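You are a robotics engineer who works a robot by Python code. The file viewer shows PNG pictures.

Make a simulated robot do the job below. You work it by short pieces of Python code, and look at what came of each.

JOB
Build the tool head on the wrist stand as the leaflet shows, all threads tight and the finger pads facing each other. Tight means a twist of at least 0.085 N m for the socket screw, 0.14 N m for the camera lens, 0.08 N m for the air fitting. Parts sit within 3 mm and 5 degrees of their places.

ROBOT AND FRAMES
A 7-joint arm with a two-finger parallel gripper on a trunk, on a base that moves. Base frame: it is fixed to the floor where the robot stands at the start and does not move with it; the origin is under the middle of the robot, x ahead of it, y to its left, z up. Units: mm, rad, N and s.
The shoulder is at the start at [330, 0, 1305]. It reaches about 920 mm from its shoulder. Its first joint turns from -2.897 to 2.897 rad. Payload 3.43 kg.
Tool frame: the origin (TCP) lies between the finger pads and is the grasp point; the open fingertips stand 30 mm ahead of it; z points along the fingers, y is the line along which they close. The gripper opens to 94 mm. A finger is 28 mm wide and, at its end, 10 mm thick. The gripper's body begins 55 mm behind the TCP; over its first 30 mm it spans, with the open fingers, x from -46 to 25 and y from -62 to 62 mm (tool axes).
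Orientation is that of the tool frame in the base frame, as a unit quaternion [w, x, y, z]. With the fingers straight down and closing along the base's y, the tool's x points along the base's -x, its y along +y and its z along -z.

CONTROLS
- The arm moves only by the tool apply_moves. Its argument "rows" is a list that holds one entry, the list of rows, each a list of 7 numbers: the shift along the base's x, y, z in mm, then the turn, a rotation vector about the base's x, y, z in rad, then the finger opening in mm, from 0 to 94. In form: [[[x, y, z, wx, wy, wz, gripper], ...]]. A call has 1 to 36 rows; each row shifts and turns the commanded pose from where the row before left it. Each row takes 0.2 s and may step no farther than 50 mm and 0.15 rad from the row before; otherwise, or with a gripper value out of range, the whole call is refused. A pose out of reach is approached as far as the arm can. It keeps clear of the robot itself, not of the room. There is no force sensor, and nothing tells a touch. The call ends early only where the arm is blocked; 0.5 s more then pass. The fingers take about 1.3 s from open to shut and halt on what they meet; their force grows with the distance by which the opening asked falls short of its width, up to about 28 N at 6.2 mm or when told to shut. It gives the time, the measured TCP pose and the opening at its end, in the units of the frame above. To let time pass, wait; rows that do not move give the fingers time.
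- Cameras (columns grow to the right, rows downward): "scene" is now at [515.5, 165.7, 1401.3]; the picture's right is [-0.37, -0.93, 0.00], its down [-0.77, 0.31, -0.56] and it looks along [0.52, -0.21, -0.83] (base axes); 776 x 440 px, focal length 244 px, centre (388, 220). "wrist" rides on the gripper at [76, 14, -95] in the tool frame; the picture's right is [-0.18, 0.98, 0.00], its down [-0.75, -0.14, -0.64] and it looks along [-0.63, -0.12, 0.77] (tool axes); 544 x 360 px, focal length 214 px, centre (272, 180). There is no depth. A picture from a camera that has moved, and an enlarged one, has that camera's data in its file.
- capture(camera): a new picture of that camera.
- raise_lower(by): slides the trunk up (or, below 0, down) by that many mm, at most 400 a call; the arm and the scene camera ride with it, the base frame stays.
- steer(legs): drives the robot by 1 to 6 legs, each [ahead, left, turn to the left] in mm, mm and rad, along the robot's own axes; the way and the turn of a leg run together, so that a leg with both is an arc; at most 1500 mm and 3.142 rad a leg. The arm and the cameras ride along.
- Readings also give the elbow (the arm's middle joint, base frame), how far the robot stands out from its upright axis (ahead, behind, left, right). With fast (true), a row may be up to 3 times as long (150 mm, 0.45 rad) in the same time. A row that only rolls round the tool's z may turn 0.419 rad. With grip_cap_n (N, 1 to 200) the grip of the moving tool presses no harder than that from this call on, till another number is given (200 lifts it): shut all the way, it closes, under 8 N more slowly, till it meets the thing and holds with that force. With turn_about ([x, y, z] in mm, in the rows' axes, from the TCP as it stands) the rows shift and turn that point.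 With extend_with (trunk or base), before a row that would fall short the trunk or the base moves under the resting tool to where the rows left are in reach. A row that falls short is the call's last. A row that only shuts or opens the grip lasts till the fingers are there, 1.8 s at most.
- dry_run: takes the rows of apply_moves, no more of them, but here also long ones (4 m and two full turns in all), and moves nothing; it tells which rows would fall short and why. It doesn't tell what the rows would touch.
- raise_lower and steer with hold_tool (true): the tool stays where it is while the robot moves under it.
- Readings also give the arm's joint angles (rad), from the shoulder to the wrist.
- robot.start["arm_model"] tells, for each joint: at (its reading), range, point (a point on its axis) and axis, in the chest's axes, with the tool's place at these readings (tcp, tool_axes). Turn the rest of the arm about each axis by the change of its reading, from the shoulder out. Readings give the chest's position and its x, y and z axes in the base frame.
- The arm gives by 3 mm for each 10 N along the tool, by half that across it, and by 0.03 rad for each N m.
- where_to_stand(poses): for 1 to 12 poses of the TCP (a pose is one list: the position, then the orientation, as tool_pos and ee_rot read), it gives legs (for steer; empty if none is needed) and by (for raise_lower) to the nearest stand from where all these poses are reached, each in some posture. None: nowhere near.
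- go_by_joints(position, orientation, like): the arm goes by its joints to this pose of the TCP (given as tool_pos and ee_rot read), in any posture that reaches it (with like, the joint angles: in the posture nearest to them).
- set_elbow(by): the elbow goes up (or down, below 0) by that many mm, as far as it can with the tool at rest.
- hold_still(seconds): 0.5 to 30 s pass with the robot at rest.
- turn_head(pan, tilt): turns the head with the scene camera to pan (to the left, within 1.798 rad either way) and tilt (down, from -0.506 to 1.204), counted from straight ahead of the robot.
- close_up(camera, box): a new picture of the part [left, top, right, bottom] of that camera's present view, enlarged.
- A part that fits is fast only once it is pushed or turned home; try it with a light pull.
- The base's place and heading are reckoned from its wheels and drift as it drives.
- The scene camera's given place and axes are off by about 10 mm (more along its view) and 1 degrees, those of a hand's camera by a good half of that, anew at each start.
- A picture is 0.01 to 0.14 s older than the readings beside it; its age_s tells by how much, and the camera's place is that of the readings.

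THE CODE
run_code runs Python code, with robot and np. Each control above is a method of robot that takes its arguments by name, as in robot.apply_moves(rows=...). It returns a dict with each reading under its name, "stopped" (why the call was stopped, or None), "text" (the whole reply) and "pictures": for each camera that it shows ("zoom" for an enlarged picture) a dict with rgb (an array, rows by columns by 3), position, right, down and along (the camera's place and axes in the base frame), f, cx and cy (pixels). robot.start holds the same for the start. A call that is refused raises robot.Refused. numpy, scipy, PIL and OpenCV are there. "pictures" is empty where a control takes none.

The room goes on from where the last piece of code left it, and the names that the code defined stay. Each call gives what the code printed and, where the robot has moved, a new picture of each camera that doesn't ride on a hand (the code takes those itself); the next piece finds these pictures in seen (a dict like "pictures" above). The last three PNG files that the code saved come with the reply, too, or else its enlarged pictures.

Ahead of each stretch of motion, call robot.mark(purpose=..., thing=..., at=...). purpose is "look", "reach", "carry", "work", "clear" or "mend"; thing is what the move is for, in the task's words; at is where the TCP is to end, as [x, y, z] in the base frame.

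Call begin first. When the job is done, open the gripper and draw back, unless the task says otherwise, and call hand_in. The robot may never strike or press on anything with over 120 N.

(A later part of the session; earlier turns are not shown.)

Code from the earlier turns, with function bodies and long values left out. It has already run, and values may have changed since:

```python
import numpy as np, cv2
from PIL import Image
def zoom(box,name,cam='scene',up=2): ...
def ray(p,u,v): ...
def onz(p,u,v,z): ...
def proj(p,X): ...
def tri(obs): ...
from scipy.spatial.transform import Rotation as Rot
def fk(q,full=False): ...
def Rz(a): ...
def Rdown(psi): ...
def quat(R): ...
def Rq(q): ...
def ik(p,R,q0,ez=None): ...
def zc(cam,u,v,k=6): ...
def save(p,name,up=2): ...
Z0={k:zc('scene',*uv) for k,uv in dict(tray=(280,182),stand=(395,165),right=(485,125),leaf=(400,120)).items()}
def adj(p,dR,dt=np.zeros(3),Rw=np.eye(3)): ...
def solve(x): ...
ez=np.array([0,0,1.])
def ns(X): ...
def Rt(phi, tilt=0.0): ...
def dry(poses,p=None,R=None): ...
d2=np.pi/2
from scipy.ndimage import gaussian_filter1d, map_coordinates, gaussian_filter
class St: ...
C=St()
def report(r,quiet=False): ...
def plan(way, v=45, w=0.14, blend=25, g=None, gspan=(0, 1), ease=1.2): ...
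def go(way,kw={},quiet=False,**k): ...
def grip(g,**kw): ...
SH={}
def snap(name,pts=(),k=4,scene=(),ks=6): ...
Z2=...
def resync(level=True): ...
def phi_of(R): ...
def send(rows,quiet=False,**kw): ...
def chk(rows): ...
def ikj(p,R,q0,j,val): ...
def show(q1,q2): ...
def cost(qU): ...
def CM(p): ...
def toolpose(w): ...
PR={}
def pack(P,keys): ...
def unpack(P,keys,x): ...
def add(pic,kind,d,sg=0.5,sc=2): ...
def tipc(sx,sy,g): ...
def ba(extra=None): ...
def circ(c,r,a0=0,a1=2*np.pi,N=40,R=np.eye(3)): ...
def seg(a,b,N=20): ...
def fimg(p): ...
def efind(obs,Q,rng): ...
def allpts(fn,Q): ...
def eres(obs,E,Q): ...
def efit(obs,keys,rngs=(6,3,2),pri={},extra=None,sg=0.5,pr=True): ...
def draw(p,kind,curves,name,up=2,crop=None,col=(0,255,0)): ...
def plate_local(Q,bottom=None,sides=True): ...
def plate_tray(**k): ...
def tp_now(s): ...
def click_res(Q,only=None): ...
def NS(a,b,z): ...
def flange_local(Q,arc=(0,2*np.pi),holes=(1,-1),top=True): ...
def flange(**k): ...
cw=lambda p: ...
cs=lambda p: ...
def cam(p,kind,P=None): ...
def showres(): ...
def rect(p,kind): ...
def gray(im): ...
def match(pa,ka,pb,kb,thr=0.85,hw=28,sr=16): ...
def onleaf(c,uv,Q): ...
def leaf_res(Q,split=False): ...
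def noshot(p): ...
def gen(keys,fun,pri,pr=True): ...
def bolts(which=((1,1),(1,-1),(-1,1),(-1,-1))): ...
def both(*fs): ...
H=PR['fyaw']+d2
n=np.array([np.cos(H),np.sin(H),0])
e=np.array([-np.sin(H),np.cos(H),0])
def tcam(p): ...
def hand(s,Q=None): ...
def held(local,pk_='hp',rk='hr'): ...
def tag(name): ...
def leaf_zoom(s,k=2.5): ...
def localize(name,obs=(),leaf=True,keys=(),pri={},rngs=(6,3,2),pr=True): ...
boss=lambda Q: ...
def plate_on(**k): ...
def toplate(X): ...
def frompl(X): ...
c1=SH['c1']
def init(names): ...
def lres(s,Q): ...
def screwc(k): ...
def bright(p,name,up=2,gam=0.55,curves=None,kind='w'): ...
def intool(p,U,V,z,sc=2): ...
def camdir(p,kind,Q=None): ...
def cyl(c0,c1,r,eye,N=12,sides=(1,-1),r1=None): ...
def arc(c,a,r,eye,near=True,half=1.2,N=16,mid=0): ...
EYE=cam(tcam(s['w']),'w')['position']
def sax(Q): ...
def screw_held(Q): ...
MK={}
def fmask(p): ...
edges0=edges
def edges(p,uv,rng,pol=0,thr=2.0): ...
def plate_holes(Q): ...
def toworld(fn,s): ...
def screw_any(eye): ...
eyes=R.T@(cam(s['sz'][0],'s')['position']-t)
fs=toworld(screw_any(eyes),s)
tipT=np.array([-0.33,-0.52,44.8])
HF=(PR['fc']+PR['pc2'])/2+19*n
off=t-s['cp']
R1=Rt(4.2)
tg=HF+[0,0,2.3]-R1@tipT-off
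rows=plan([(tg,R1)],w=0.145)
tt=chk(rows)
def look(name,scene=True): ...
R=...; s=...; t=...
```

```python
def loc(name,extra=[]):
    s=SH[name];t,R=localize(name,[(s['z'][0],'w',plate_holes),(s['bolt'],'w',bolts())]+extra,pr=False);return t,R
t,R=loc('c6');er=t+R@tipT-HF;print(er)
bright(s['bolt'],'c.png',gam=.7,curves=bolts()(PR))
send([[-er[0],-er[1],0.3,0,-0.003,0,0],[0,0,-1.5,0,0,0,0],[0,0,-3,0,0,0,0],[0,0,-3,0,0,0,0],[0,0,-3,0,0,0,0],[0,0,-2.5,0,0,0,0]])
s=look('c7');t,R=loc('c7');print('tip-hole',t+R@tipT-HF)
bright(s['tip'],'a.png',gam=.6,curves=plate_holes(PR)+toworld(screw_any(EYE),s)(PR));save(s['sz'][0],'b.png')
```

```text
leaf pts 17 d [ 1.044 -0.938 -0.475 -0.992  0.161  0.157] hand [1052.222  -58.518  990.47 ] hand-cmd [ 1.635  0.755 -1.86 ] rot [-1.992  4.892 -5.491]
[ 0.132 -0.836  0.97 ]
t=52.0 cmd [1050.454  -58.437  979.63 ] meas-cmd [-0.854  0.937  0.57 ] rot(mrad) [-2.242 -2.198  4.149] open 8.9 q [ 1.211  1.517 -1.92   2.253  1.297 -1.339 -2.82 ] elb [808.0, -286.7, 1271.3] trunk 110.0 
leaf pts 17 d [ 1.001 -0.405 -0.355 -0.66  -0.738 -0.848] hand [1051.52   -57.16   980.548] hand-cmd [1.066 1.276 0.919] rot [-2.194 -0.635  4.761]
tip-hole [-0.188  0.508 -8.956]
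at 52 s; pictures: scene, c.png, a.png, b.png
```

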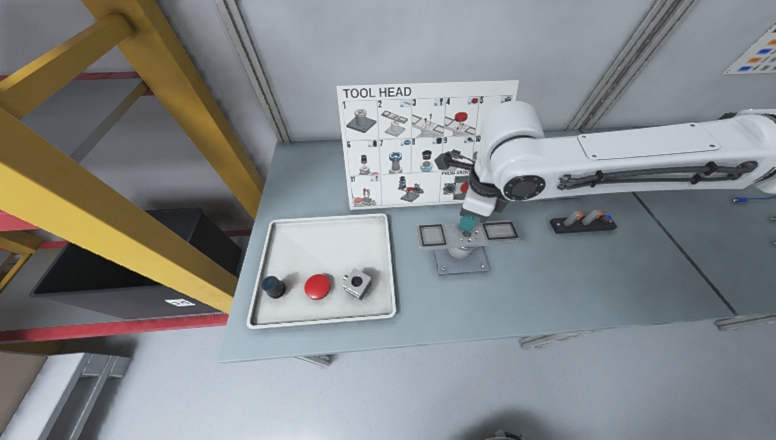

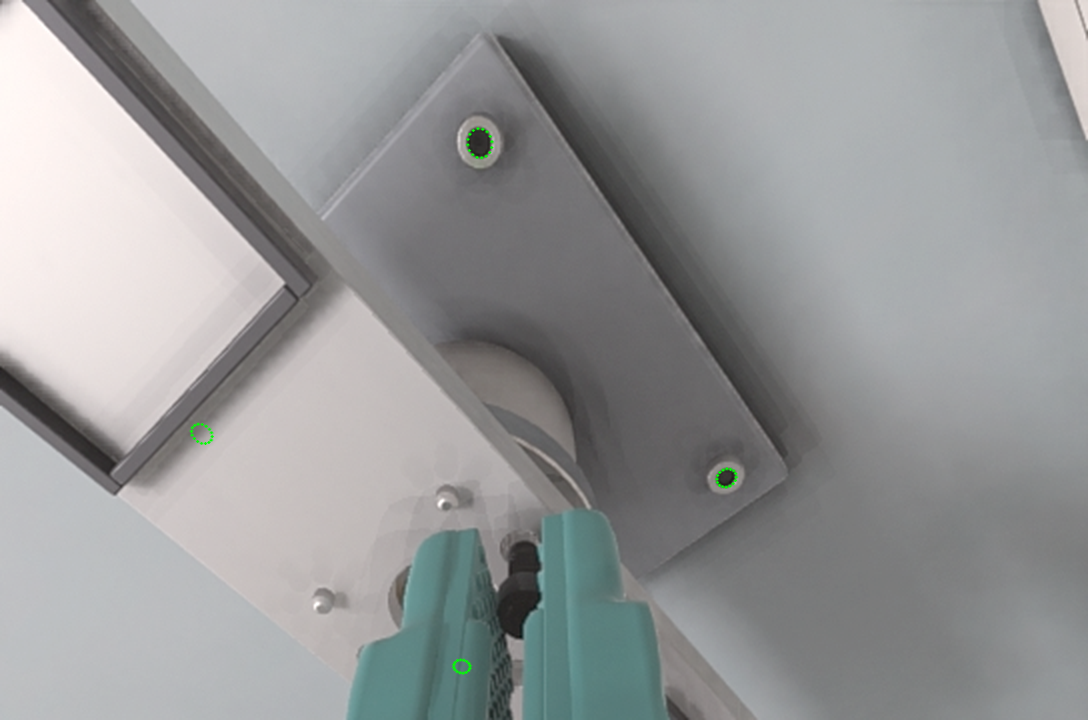

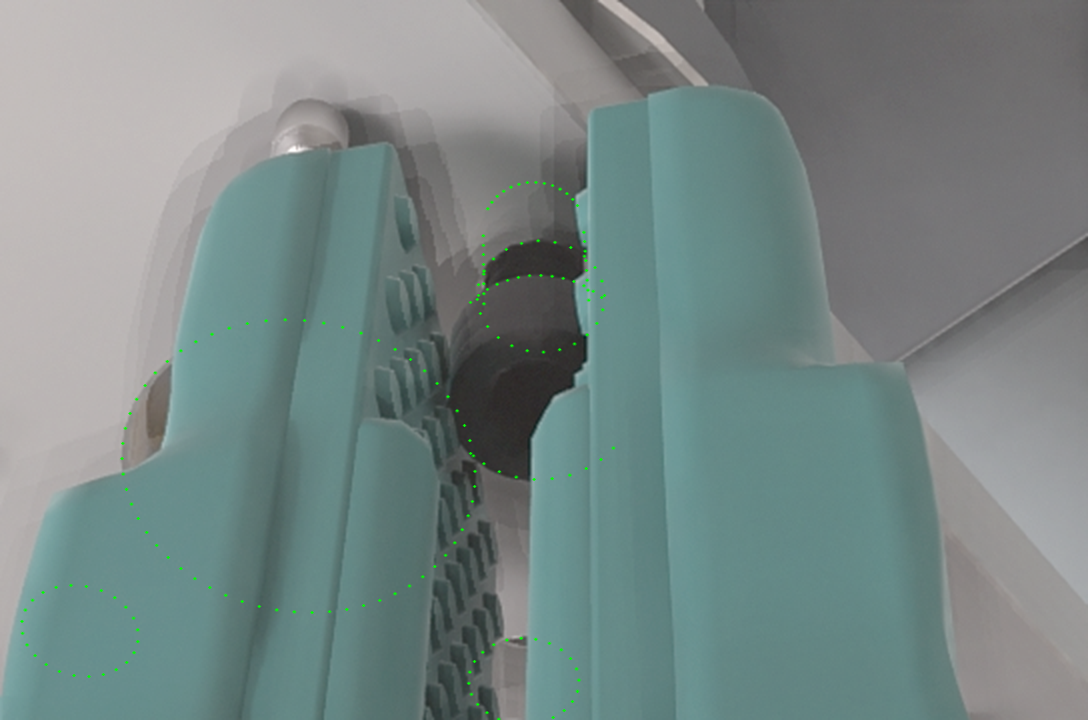

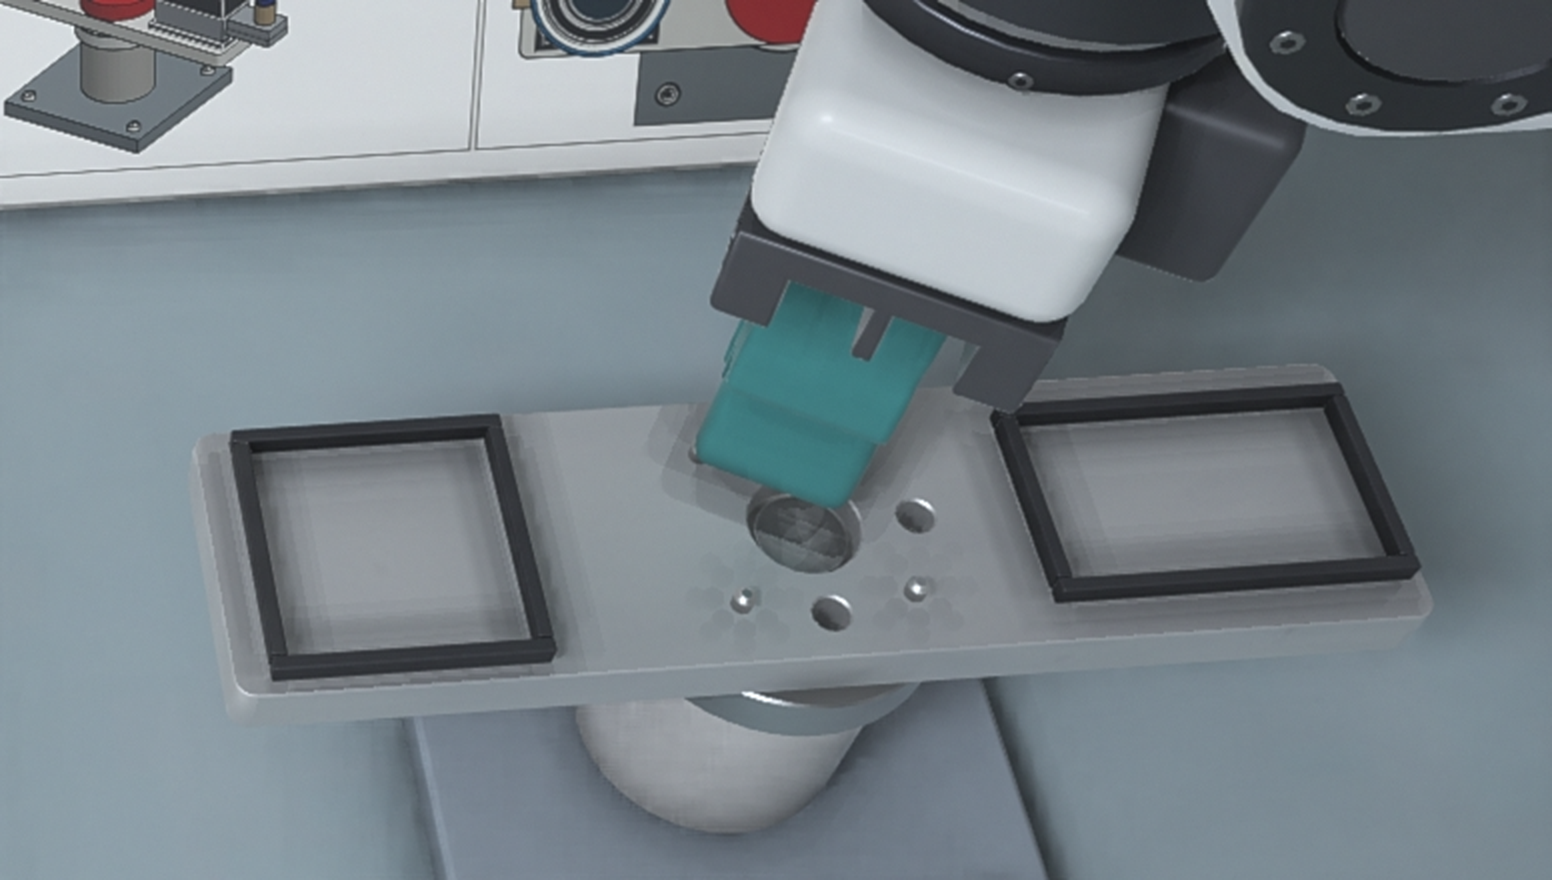

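```python
def roll(dphi,step=0.3,g=None,**kw):
    N=int(np.ceil(abs(dphi)/step+1));wv=np.ones(N);wv[0]=wv[-1]=0.5
    if N<3: wv[:]=1
    wv=wv/wv.sum()*dphi;ax=-C.R[:,2]
    return send([[0,0,0]+list(ax*a)+[C.g if g is None else g] for a in wv],**kw)
robot.mark(purpose='work',thing='socket screw, far hole: start the thread',at=[float(v) for v in C.p])
roll(-1.7,0.25)
s=look('c8');t,R=loc('c8');print('tip-hole',t+R@tipT-HF)
def crop(p,kind,X,name,hw=100,up=4,gam=.7,curves=[]):
    bright(p,name,up=up,curves=curves,kind=kind,gam=gam);u,v=proj(cam(p,kind),X)*up;Image.open(name).crop((int(u-hw*up),int(v-hw*up*.8),int(u+hw*up),int(v+hw*up*.8))).save(name)
bright(s['tip'],'a.png',gam=.6,curves=plate_holes(PR)+toworld(screw_any(EYE),s)(PR));crop(s['sz'][0],'s',HF,'b.png')
```

```text
t=54.0 cmd [1050.454  -58.437  979.63 ] meas-cmd [-1.054  0.737  0.57 ] rot(mrad) [-0.003  3.     1.842] open 8.8 q [ 1.253  1.339 -1.812  2.246  1.239 -1.534 -1.175] elb [796.1, -288.3, 1209.9] trunk 110.0 
leaf pts 21 d [ 0.052 -0.534  1.035 -0.322 -2.76  -0.617] hand [1050.968  -58.298  980.618] hand-cmd [0.514 0.139 0.988] rot [-0.556 -1.087  1.911]
tip-hole [ 0.104 -0.134 -8.879]
at 54 s; pictures: scene, a.png, b.png
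```

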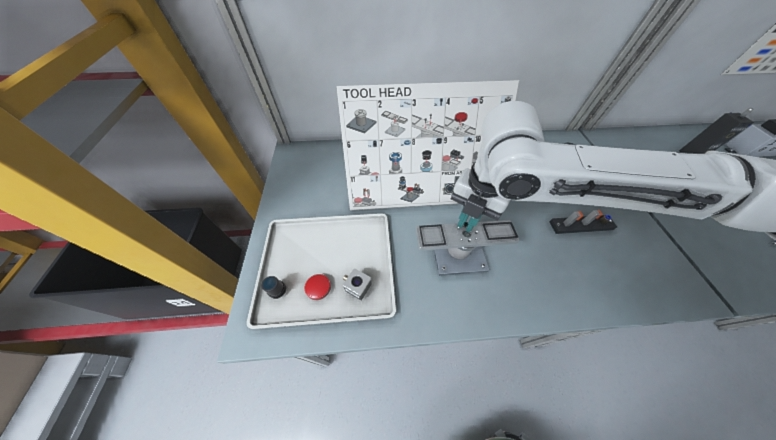

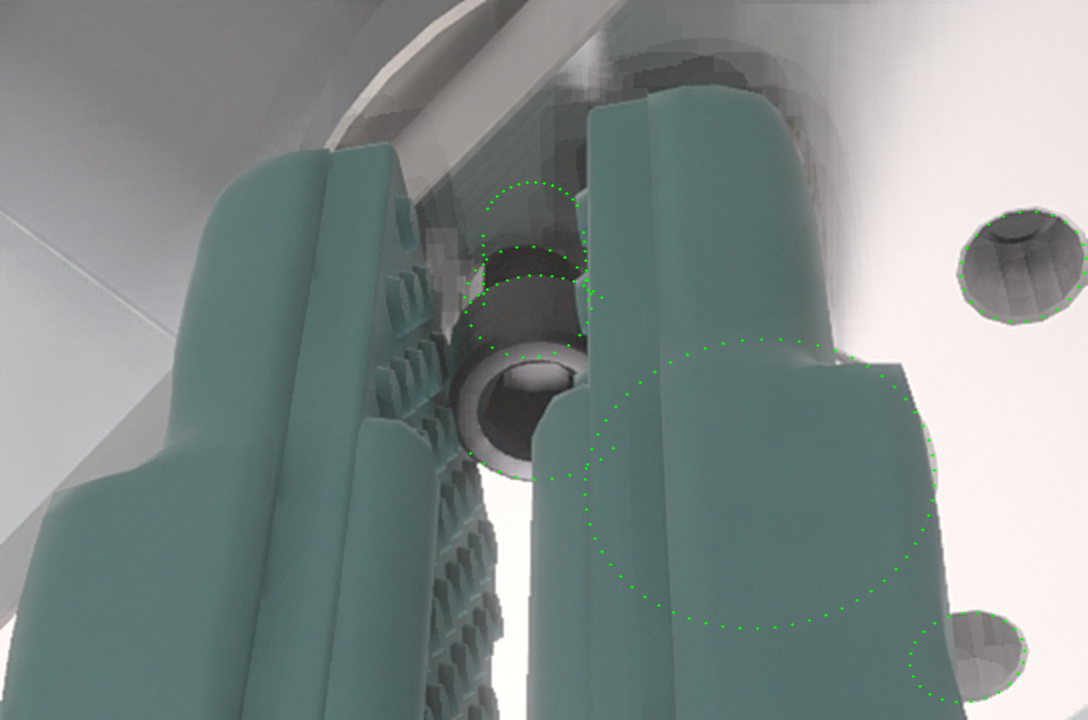

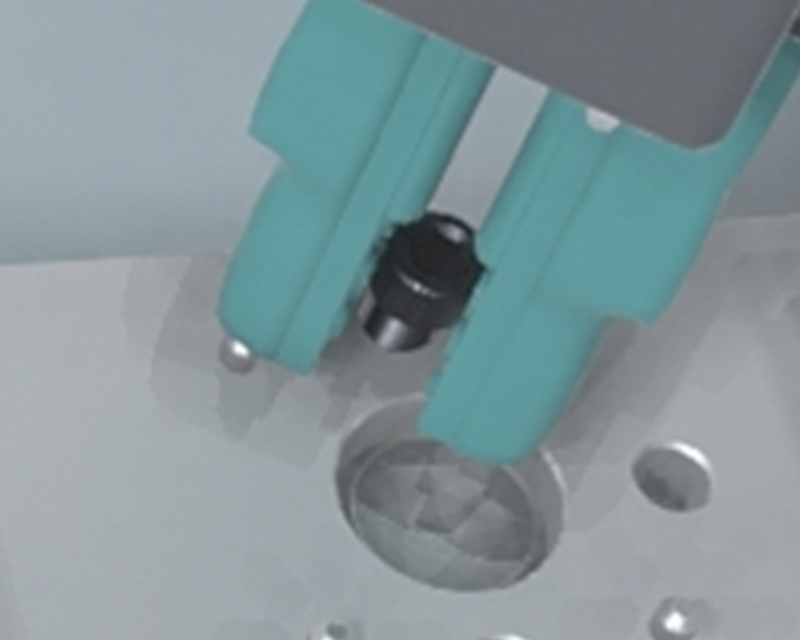

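```python
send([[0,0,-1.0,0,0,0,0],[0,0,-0.5,0,0,0,0]],quiet=True)
roll(-2.1,0.3)
s=look('c9');t,R=loc('c9');print('tip-hole',t+R@tipT-HF)
bright(s['tip'],'a.png',gam=.6,curves=plate_holes(PR)+toworld(screw_any(EYE),s)(PR));crop(s['sz'][0],'s',HF,'b.png')
```

```text
t=56.5 cmd [1050.454  -58.437  978.13 ] meas-cmd [-6.354 -5.763 -0.43 ] rot(mrad) [-8.928 20.578 26.133] open 21.2 q [ 1.283  1.175 -1.723  2.241  1.176 -1.721  0.836] elb [780.1, -270.8, 1155.3] trunk 110.0 
leaf pts 9 d [ 2.016  1.767  1.958 -8.717 11.517  4.   ] hand [1043.99   -62.684  978.831] hand-cmd [-6.464 -4.248  0.701] rot [-18.894  30.779  28.886]
tip-hole [ -8.121  -6.403 -10.646]
at 57 s; pictures: scene, a.png, b.png
```

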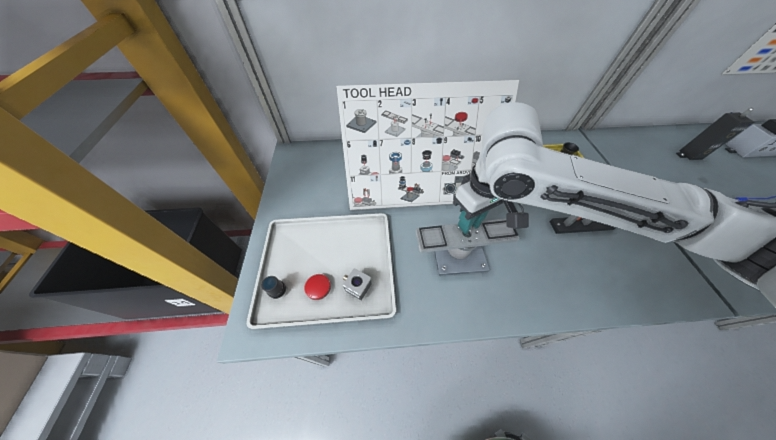

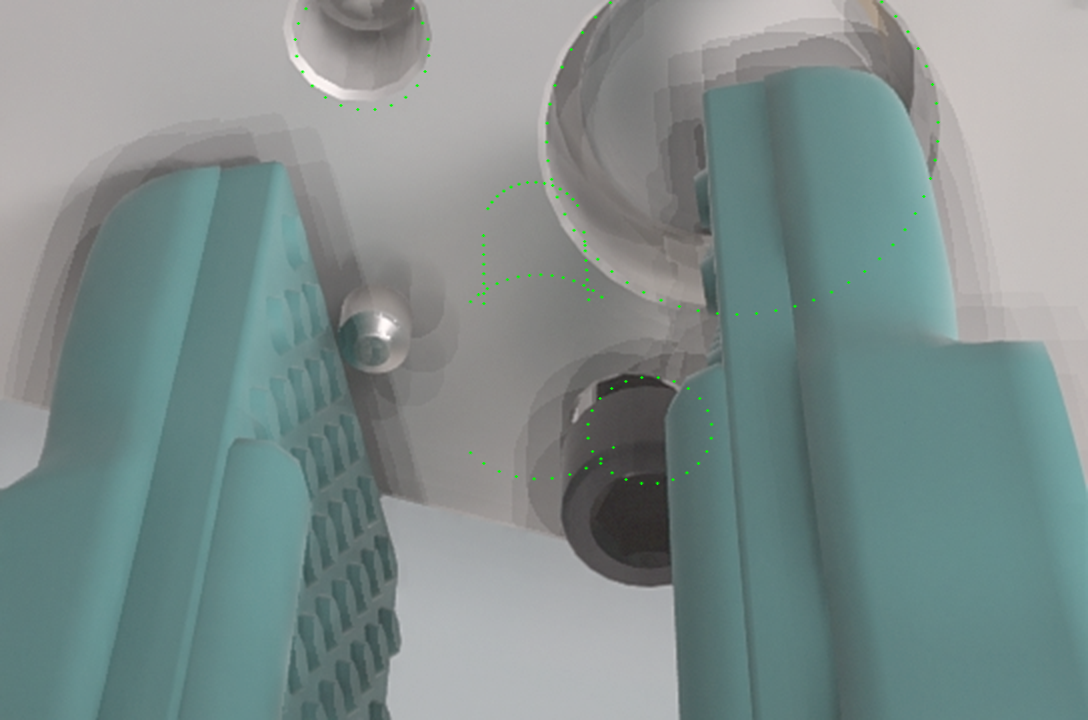

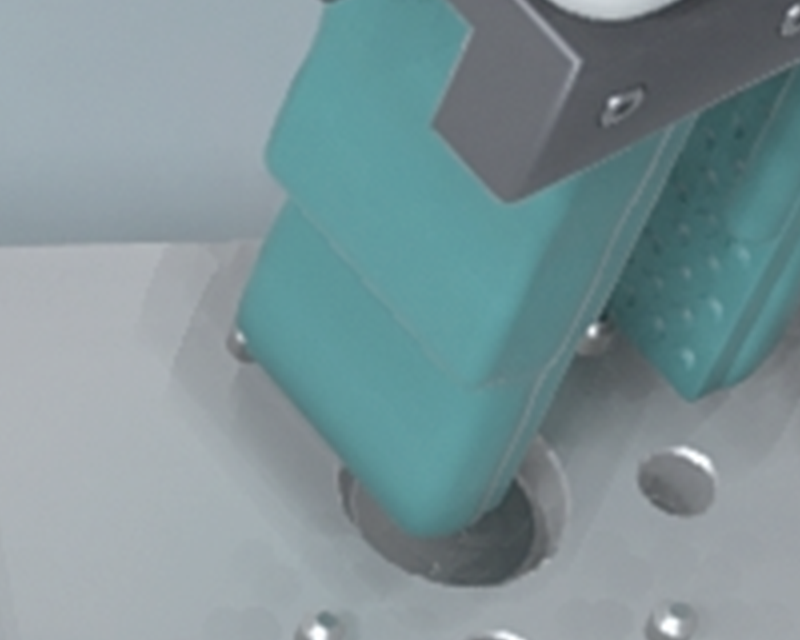

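```python
robot.mark(purpose='mend',thing='free the fingers from the plate pin',at=[1044,-63,1000])
send([[-6.0,-5.0,0.5,-0.010,0.020,0.026,26],[0,0,0,0,0,0,27]])
send([[0,0,6,0.005,-0.010,0,27],[3,2.5,8,0.005,-0.010,-0.026,27],[3,2.5,4,0,0,0,27]])
C.R=Rt(phi_of(C.R))
s=look('d0');t,R=loc('d0')
bright(s['z'][0],'a.png',gam=.7,curves=plate_holes(PR));crop(s['sz'][0],'s',HF,'b.png',hw=150,curves=plate_holes(PR))
```

```text
t=58.1 cmd [1044.454  -63.437  978.63 ] meas-cmd [ 3.446 -2.963 -1.83 ] rot(mrad) [ -2.547  -7.71  -13.787] open 25.5 q [ 1.288  1.173 -1.724  2.239  1.166 -1.717  0.843] elb [779.0, -271.0, 1156.2] trunk 110.0 
t=59.2 cmd [1050.454  -58.437  996.63 ] meas-cmd [ 0.646  0.437 -1.03 ] rot(mrad) [0.031 5.06  0.079] open 26.8 q [ 1.271  1.183 -1.674  2.255  1.206 -1.737  0.873] elb [785.2, -274.4, 1159.3] trunk 110.0 
leaf pts 7 d [ 1.035  0.348 -0.539 -3.185  3.047 -1.848] hand [1051.22  -58.23  995.45] hand-cmd [ 0.766  0.207 -1.179] rot [-4.32   5.008  0.815]
at 59 s; pictures: scene, a.png, b.png
```

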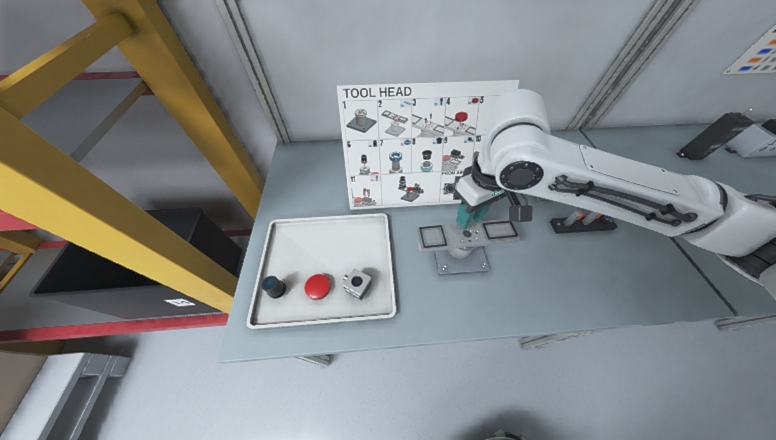

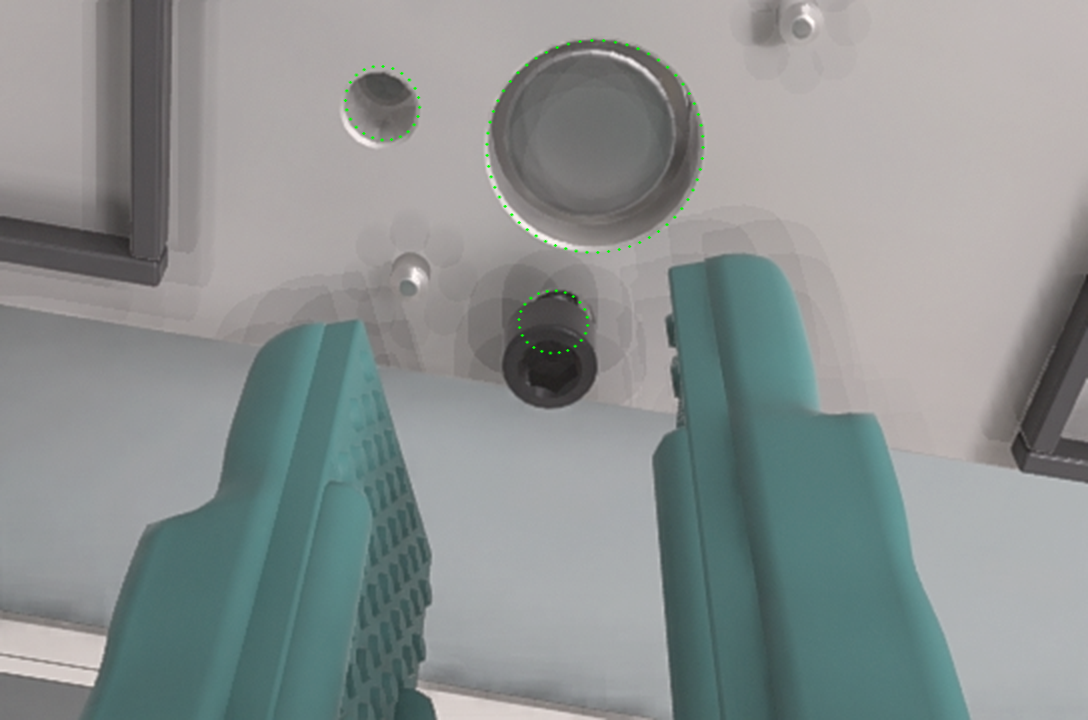

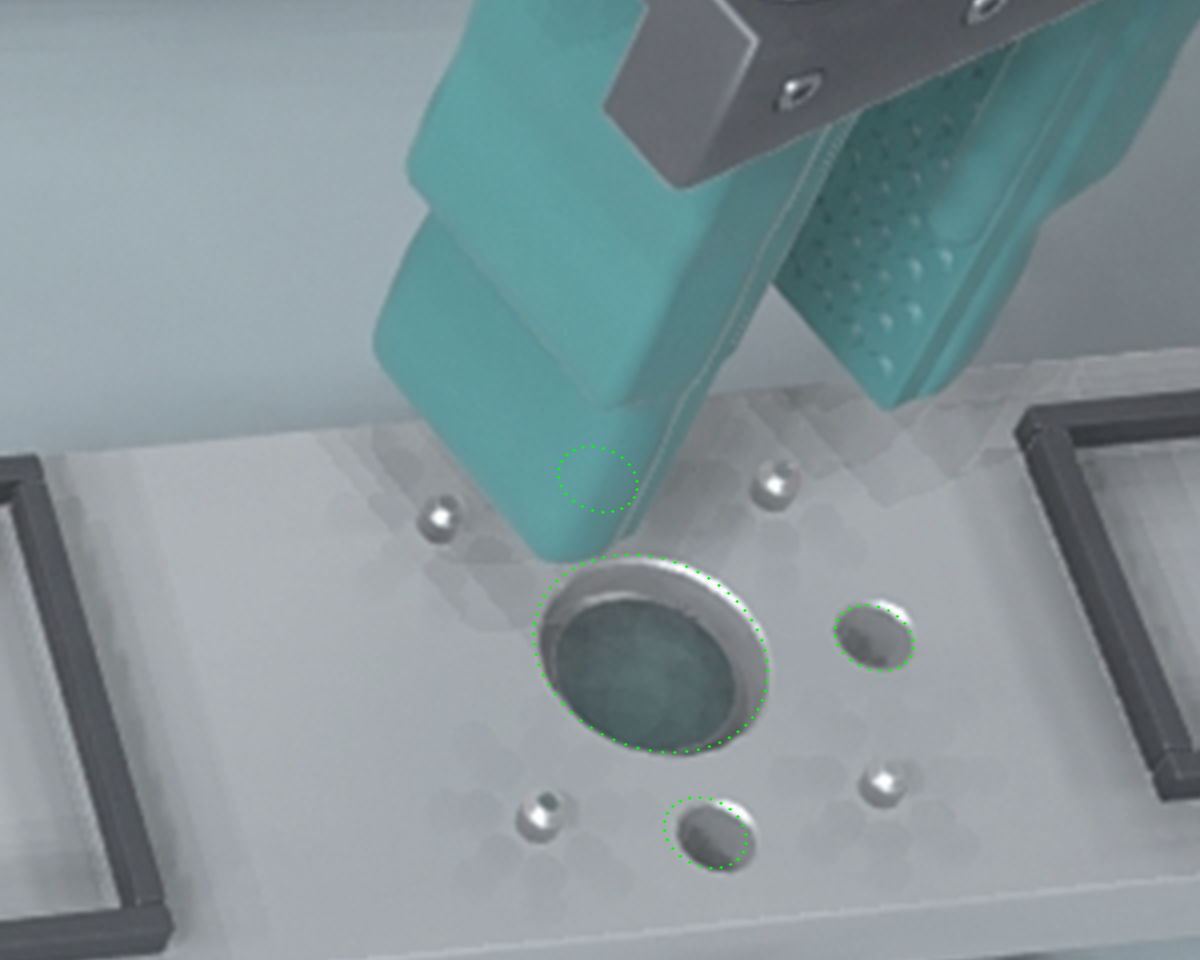

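```python
s=SH['d0'];s['big']=zc('wrist',272,110,1.6);tag('d0')
def plate_sides(Q): return [c@Rz(Q['pyaw2']).T+Q['pc2'] for c in [seg([-45,28,-.3],[35,28,-.3],40)]]
def plate_sides2(Q): return [c@Rz(Q['pyaw2']).T+Q['pc2'] for c in [seg([-95,-27.6,-.3],[95,-27.6,-.3],60)]]
PR['d_d0']=np.zeros(6)
t,R=localize('d0',[(s['z'][0],'w',both(plate_holes,plate_sides)),(s['sz'][0],'s',both(plate_holes,plate_sides2))],keys=['pc2','pyaw2'],pri={'pc2':(PR['fc']+[0,0,12.15],np.array([1,1,.1]))},rngs=(8,4,2))
print(PR['pc2']-PR['fc'],PR['pyaw2']-PR['fyaw'])
draw(s['sz'][0],'s',both(plate_holes,plate_sides2)(PR),'b.png')
def screw_w(k,eye):
    def f(Q):
        c=Q[k];a=-ez
        return [arc(c+0.5*a,a,5,eye,False,1.4,24)]+cyl(c+0.8*a,c+5*a,5,eye,6)
    return f
HF=PR['fc']+19*n;HF[2]=944.7
PR['sF']=HF+[0,0,10];eye=cam(s['w'],'w')['position']
efit([(s['tip'],'w',screw_w('sF',eye))],['sF'],pri={'sF':(HF+[0,0,10],np.array([.15,.15,5]))},rngs=(12,5,3));print(PR['sF']-HF)
bright(s['tip'],'a.png',gam=.6,curves=plate_holes(PR)+screw_w('sF',eye)(PR))
```

```text
med|res| px [0.61, 0.71] n [116, 164]
   d_d0 [ 0.121 -0.245 -0.013  0.429  0.936 -0.844] +- [0.227 0.257 0.343 1.459 1.614 0.866]
   pc2 [1032.716  -51.691  944.703] +- [0.089 0.116 0.12 ]
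   pyaw2 -1.8324 +- 0.0018
leaf pts 7 d [ 0.121 -0.245 -0.013  0.429  0.936 -0.844] hand [1050.515  -58.401  996.113] hand-cmd [ 0.061  0.035 -0.517] rot [-0.709  2.892  1.821]
[-0.217  0.555 12.112] 0.03847343411295023
med|res| px [0.11] n [34]
   sF [1054.198  -58.035  949.576] +- [0.43  0.046 0.712]
[ 3.113 -0.173  4.876]
at 59 s; pictures: b.png, a.png
```

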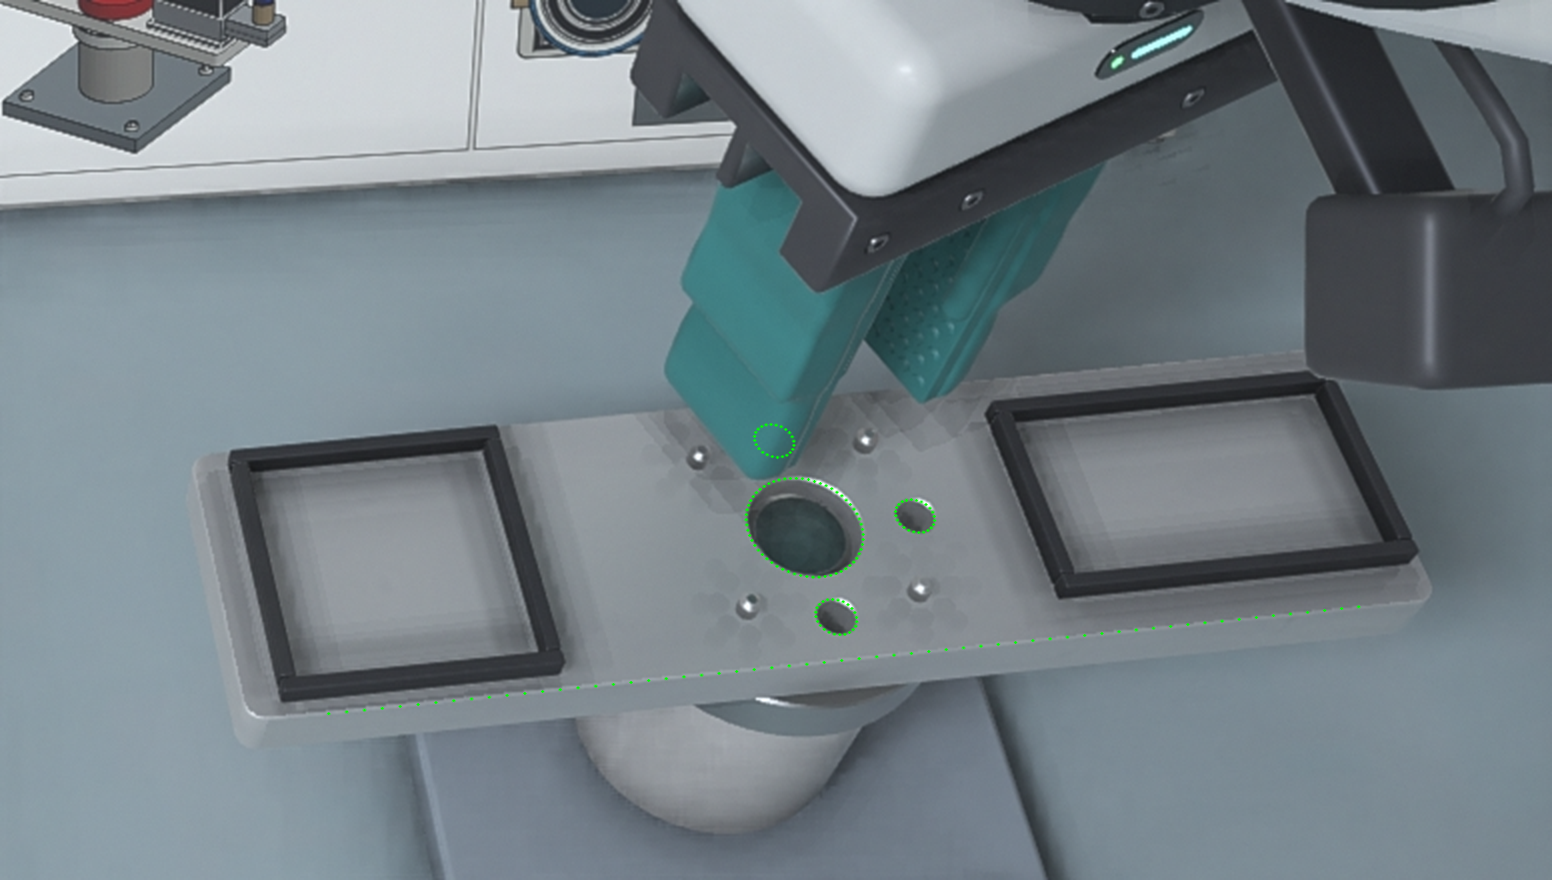

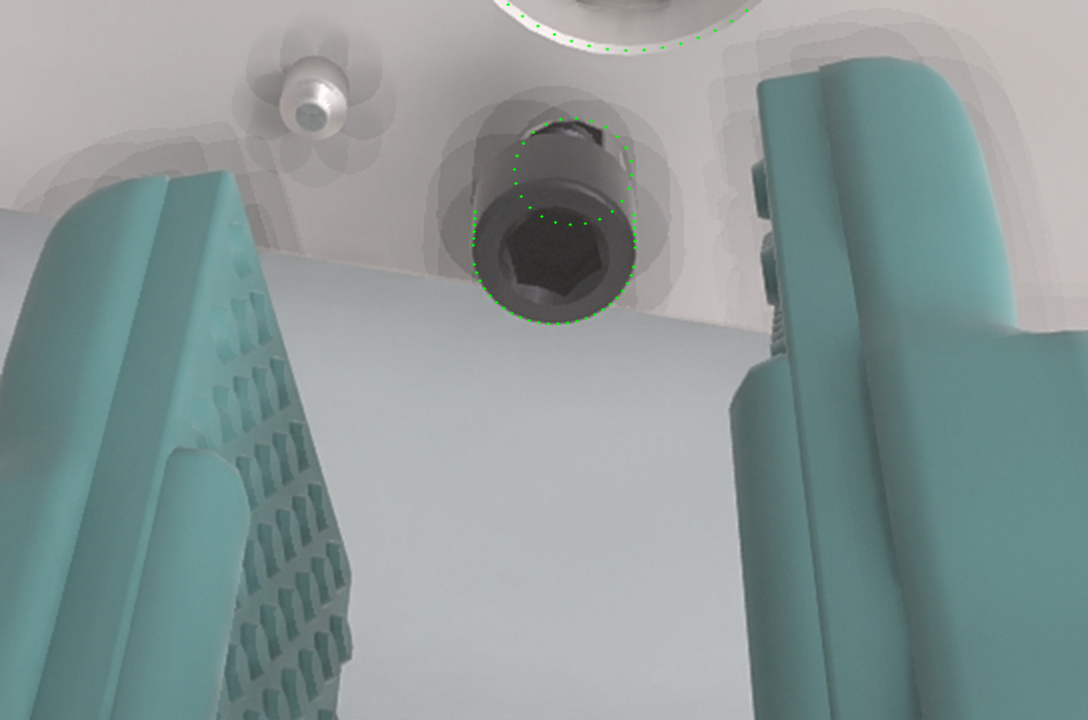

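```python
def loc(name,extra=[],plate=False,pr=False):
    s=SH[name];t,R=localize(name,[(s['z'][0],'w',plate_holes),(s['bolt'],'w',bolts())]+extra,pr=pr);return t,R
s['boss']=zc('wrist',275,105,6);tag('d0')
fl=flange()(PR)
bright(s['boss'],'a.png',gam=.7,curves=plate_holes(PR)+fl[3:])
bright(s['bolt'],'b.png',gam=.7,curves=bolts()(PR)+plate_holes(PR)+fl[:3])
for z in (950,952,954,955,956): print(z,onz(cam(s['tip'],'w'),554.5/2,252/2,z)-HF)
```

```text
950 [ 2.496 -0.098  5.3  ]
952 [1.38  0.012 7.3  ]
954 [0.264 0.121 9.3  ]
955 [-0.294  0.176 10.3  ]
956 [-0.851  0.231 11.3  ]
at 59 s; pictures: a.png, b.png
```

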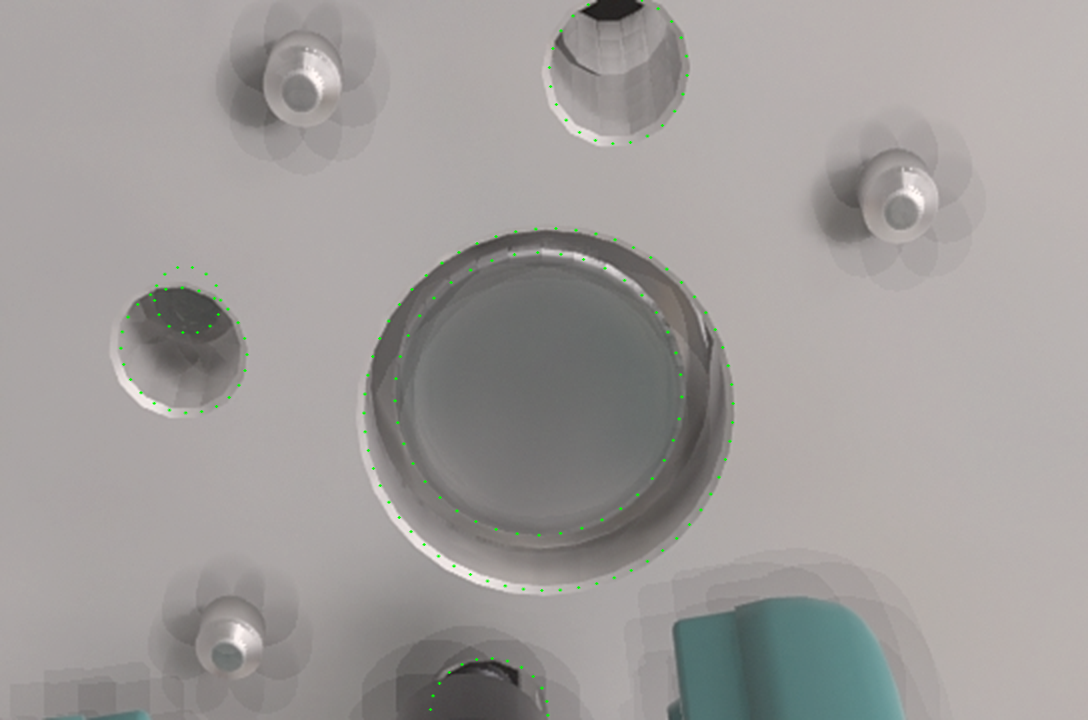

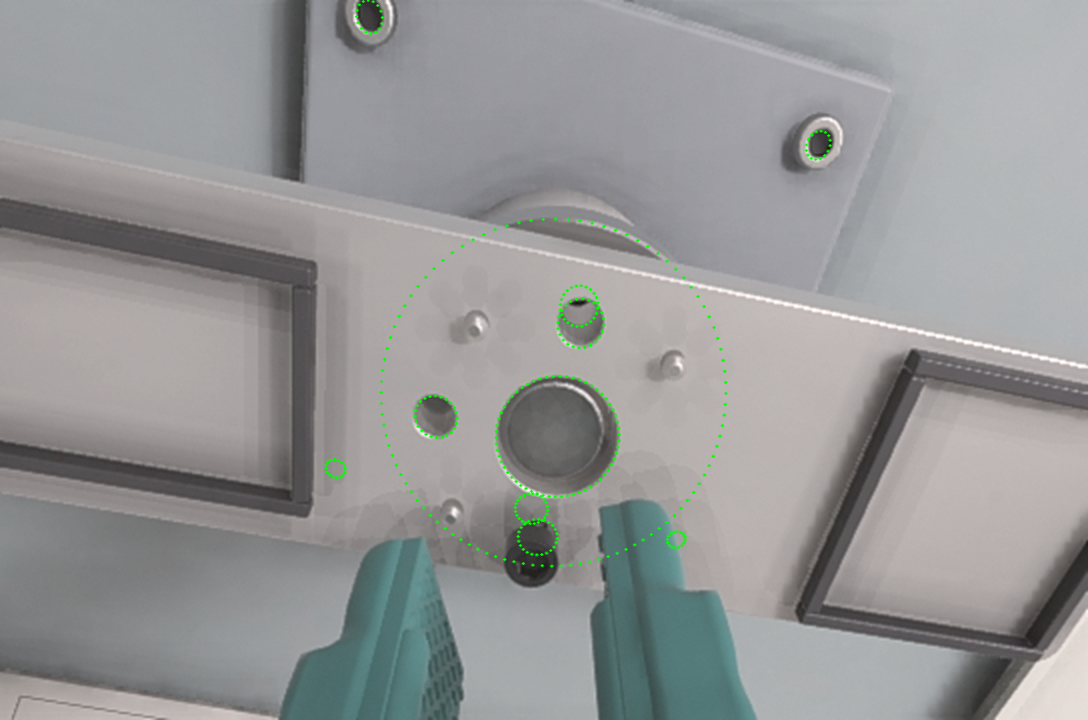

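```python
def contour_rays(p,kind,mask,step=3,excl=True):
    cs,_=cv2.findContours(mask.astype(np.uint8),cv2.RETR_EXTERNAL,cv2.CHAIN_APPROX_NONE);c=max(cs,key=len)[::step,0].astype(float)
    cen=c.mean(0);h,w=mask.shape;ok=(c[:,0]>2)&(c[:,0]<w-3)&(c[:,1]>2)&(c[:,1]<h-3)
    if excl: ok&=fmask(p)[c[:,1].astype(int),c[:,0].astype(int)]==0
    d=c-cen;d/=np.linalg.norm(d,axis=1)[:,None]
    return (c+0.5+0.5*d)[ok]
def rays(c,uv):
    d=c['along']+np.outer((uv[:,0]-c['cx'])/c['f'],c['right'])+np.outer((uv[:,1]-c['cy'])/c['f'],c['down']);return c['position'],d/np.linalg.norm(d,axis=1)[:,None]
def raymin(sdf,o,d,cen,span=70):
    t0=d@(cen-o);lo,hi=t0-span,t0+span
    for i in range(36):
        a=lo+(hi-lo)*0.382;b=lo+(hi-lo)*0.618;m=sdf(o+d*a[:,None])<sdf(o+d*b[:,None]);hi=np.where(m,b,hi);lo=np.where(m,lo,a)
    return sdf(o+d*((lo+hi)/2)[:,None])
def sdbox(X,c,R,h,r):
    q=abs((X-c)@R)-(h-r);return np.linalg.norm(np.maximum(q,0),axis=1)+np.minimum(q.max(1),0)-r
def orange(p):
    im=p['rgb'].astype(float);m=(im[...,0]>1.35*im[...,1])&(im[...,0]>1.9*im[...,2])&(im[...,0]>70)
    return cv2.morphologyEx(m.astype(np.uint8),cv2.MORPH_CLOSE,np.ones((3,3),np.uint8))
PR.update(kc=np.array([1100,-377.,976]),kr=np.array([0,0,H]),kh=np.array([40,10,10.]),krad=4.)
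KO=[(p,k,contour_rays(p,k,orange(p),excl=(k=='w'))) for p,k in [(Z0['right'],'s0'),(c1['sr'],'s'),(Z2['right'],'s'),(SH['c6']['w'],'w'),(c1['z'][1],'w')]]
def kres(Q,KO=KO):
    R=Rot.from_rotvec([Q['kr'][0],Q['kr'][1],0]).as_matrix()@Rz(Q['kr'][2])
    return np.concatenate([raymin(lambda X:sdbox(X,Q['kc'],R,Q['kh'],Q['krad']),*rays(cam(p,k,Q),uv),Q['kc'])/0.4 for p,k,uv in KO])
s_=gen(['kc','kr','kh','krad'],kres,{});print(np.median(abs(s_.fun)),[len(k[2]) for k in KO]);print(ns(PR['kc']),ns(PR['kh_hole']),ns(PR['s1']),H)
# the hand's dark box from the head pictures
for nm,uv in (('c2',[(797,206),(872,301),(990,167)]),('c3',[(761,266),(836,362),(940,240)]),('c5',[(803,245),(1000,337),(1060,190)])):
    s=SH[nm];t,R=hand(s);c=cam(s['sz'][0],'s');out=[]
    for u,v in uv:
        o,d=ray(c,u/2,v/2);o=R.T@(o-t);d=R.T@d;out.append(o+d*(-45-o[0])/d[0])
    print(nm,out)
```

```text
kc [1091.128 -356.458  985.526] +- [0.184 0.28  0.227]
   kr [ 0.155 -0.219  0.507] +- [0.01  0.007 0.007]
   kh [34.651  8.645 10.653] +- [0.115 0.107 0.143]
   krad -173.117 +- 1023.437
5.287209808826319 [92, 130, 142, 45, 44]
[1147.736  -18.016  985.526] [1162.712  -34.996  903.374] [1162.61   -79.411  884.758] -0.3000615248733882
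c2 [array([-45.   , -14.05 , -59.293]), array([-45.   ,  14.384, -59.018]), array([-45.  ,  13.78, -91.94])]
c3 [array([-45.   , -14.525, -60.844]), array([-45.   ,  15.237, -61.49 ]), array([-45.   ,  13.738, -93.704])]
c5 [array([-45.   , -14.9  , -61.623]), array([-45.   ,  15.453, -60.952]), array([-45.   ,  13.225, -92.633])]
at 59 s; pictures: none, as the robot has not moved
```

```python
PR.update(kc=np.array([1100,-377.,976]),kr=np.array([0,0,H]),kh=np.array([40,10,10.]),krad=4.)
for k in KO: print(k[2].mean(0),proj(cam(k[0],k[1]),PR['kc']),np.percentile(kres(PR,[k])*.4,[5,25,50,75,95]))
ims=[]
for p,k,uv in KO:
    im=p['rgb'].copy()
    for u,v in uv: cv2.circle(im,(int(u),int(v)),1,(0,255,0),-1)
    ims.append(cv2.resize(im,(544,330)))
save(np.vstack([np.hstack(ims[:3]),np.hstack(ims[3:]+[ims[0]*0])]),'a.png',1)
```

```text
[361.129  96.859] [362.277  92.627] [-2.902 -2.364 -0.716  0.184  1.909]
[488.228 159.299] [490.398 154.456] [-2.805 -2.534  0.273  0.711  1.793]
[463.616 193.545] [465.244 186.182] [-2.777 -2.535  0.434  0.892  2.087]
[476.832  38.789] [557.711 268.588] [208.539 213.858 228.701 241.572 246.931]
[292.217  42.965] [251.463 165.019] [-5.057 -1.144 -0.048  1.747  2.052]
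at 59 s; pictures: a.png
```

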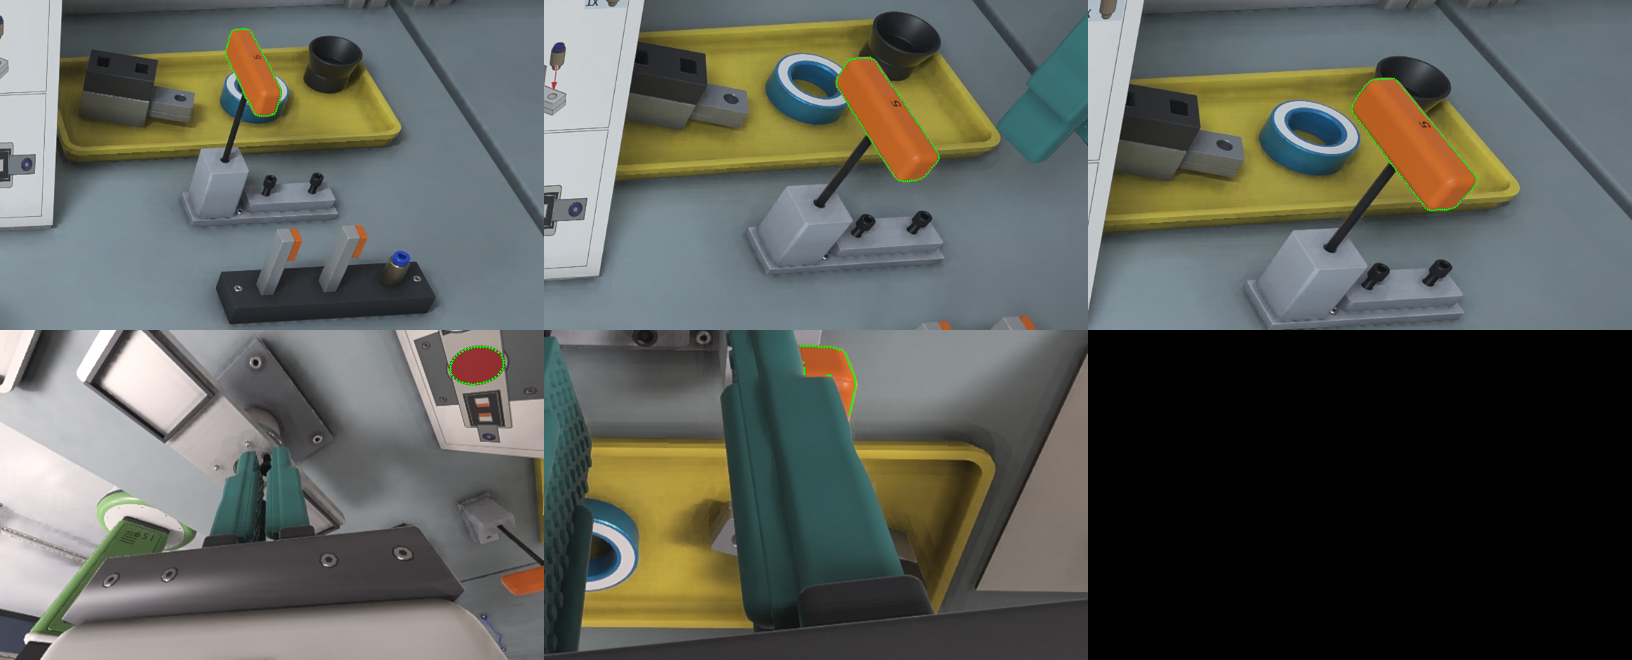

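```python
m=orange(SH['c6']['w']);m[:200]=0;KO[3]=(SH['c6']['w'],'w',contour_rays(SH['c6']['w'],'w',m,step=2))
KO[4]=(KO[4][0],'w',KO[4][2][(KO[4][2][:,0]>290)|(KO[4][2][:,1]<22)])
s_=gen(['kc','kr','kh','krad'],lambda Q:kres(Q,KO),{});print(np.median(abs(s_.fun)));print(ns(PR['kc']),ns(PR['kh_hole']),ns(PR['s1']),H)
S1p=PR['s1']
for tau in (0.15,0.2,0.25):
    R=Rt(d2,tau);tcp=S1p+[0,0,-5.5]-R@[0,0,30]
    pts=np.array([[-46,0,-55],[-46,0,-95],[-25,0,-55],[-50,0,-110],[-14,0,-40],[14,0,30],[-14,0,30]]);W=tcp+pts@R.T
    print(tau,[ (round((w-S1p)@e,1),round(w[2],1)) for w in W])
```

```text
kc [1100.412 -376.714  974.164] +- [0.102 0.152 0.103]
   kr [ 0.004  0.012 -0.31 ] +- [0.012 0.005 0.003]
   kh [41.859  8.572  9.999] +- [0.19  0.133 0.128]
   krad 4.231 +- 0.405
0.30793311615151975
[1162.593  -34.623  974.164] [1162.712  -34.996  903.374] [1162.61   -79.411  884.758] -0.3000615248733882
0.15 [(np.float64(32.8), np.float64(970.2)), (np.float64(26.8), np.float64(1009.7)), (np.float64(12.0), np.float64(967.0)), (np.float64(28.5), np.float64(1025.2)), (np.float64(3.4), np.float64(950.6)), (np.float64(-13.8), np.float64(877.2)), (np.float64(13.8), np.float64(881.3))]
0.2 [(np.float64(28.2), np.float64(971.7)), (np.float64(20.2), np.float64(1010.9)), (np.float64(7.6), np.float64(967.5)), (np.float64(21.2), np.float64(1026.4)), (np.float64(-0.2), np.float64(950.6)), (np.float64(-13.7), np.float64(876.5)), (np.float64(13.7), np.float64(882.0))]
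0.25 [(np.float64(23.5), np.float64(973.0)), (np.float64(13.6), np.float64(1011.8)), (np.float64(3.2), np.float64(967.8)), (np.float64(13.8), np.float64(1027.3)), (np.float64(-3.8), np.float64(950.5)), (np.float64(-13.6), np.float64(875.8)), (np.float64(13.6), np.float64(882.7))]
at 59 s; pictures: none, as the robot has not moved
```

```python
TAU=0.21;R1=Rt(d2,TAU);G1=S1p+[0,0,-5.0]-R1@[0,0,30];print(G1)
robot.mark(purpose='reach',thing='second socket screw in the holder',at=[float(v) for v in G1])
rows=plan([(C.p+NS(5,-20,40),Rt(0.5)),(NS(1080,10,1050),Rt(1.1,0.1)),(G1+NS(-15,-12,135),Rt(1.5,TAU)),(G1+NS(0,-3,105),R1),(G1+NS(0,-1,30),R1)],v=40,g=22)
tt=chk(rows);print(tt)
if tt.startswith('every'):
    send(rows)
    s=snap('e0',pts=[S1p],k=5,scene=[S1p+[0,0,50]]);s['rack']=zc('wrist',430,110,1.8);tag('e0');tp_now(s)
    bright(s['z'][0],'a.png',gam=.7,curves=[S1p[None],PR['kh_scr'][None]]);save(s['sz'][0],'b.png');draw(s['rack'],'w',[np.array([PR[k] for k in ('rkR','rkL','fit_top','f2_top','f1_top')])],'c.png')
```

```text
[1085.342 -425.48   909.099]
every row is in reach
t=62.7 cmd [1085.047 -426.435  939.099] meas-cmd [ 0.853 -2.065 -0.799] rot(mrad) [ 4.697 -0.973  4.649] open 22.7 q [ 1.271  1.276 -1.517  0.983  1.513 -1.454 -1.58 ] elb [789.7, -287.0, 1200.6] trunk 110.0 
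hand-cmd [ 0.915 -1.724 -2.362] rot mrad [10.163 -3.359  2.951]
at 63 s; pictures: scene, a.png, b.png, c.png
```

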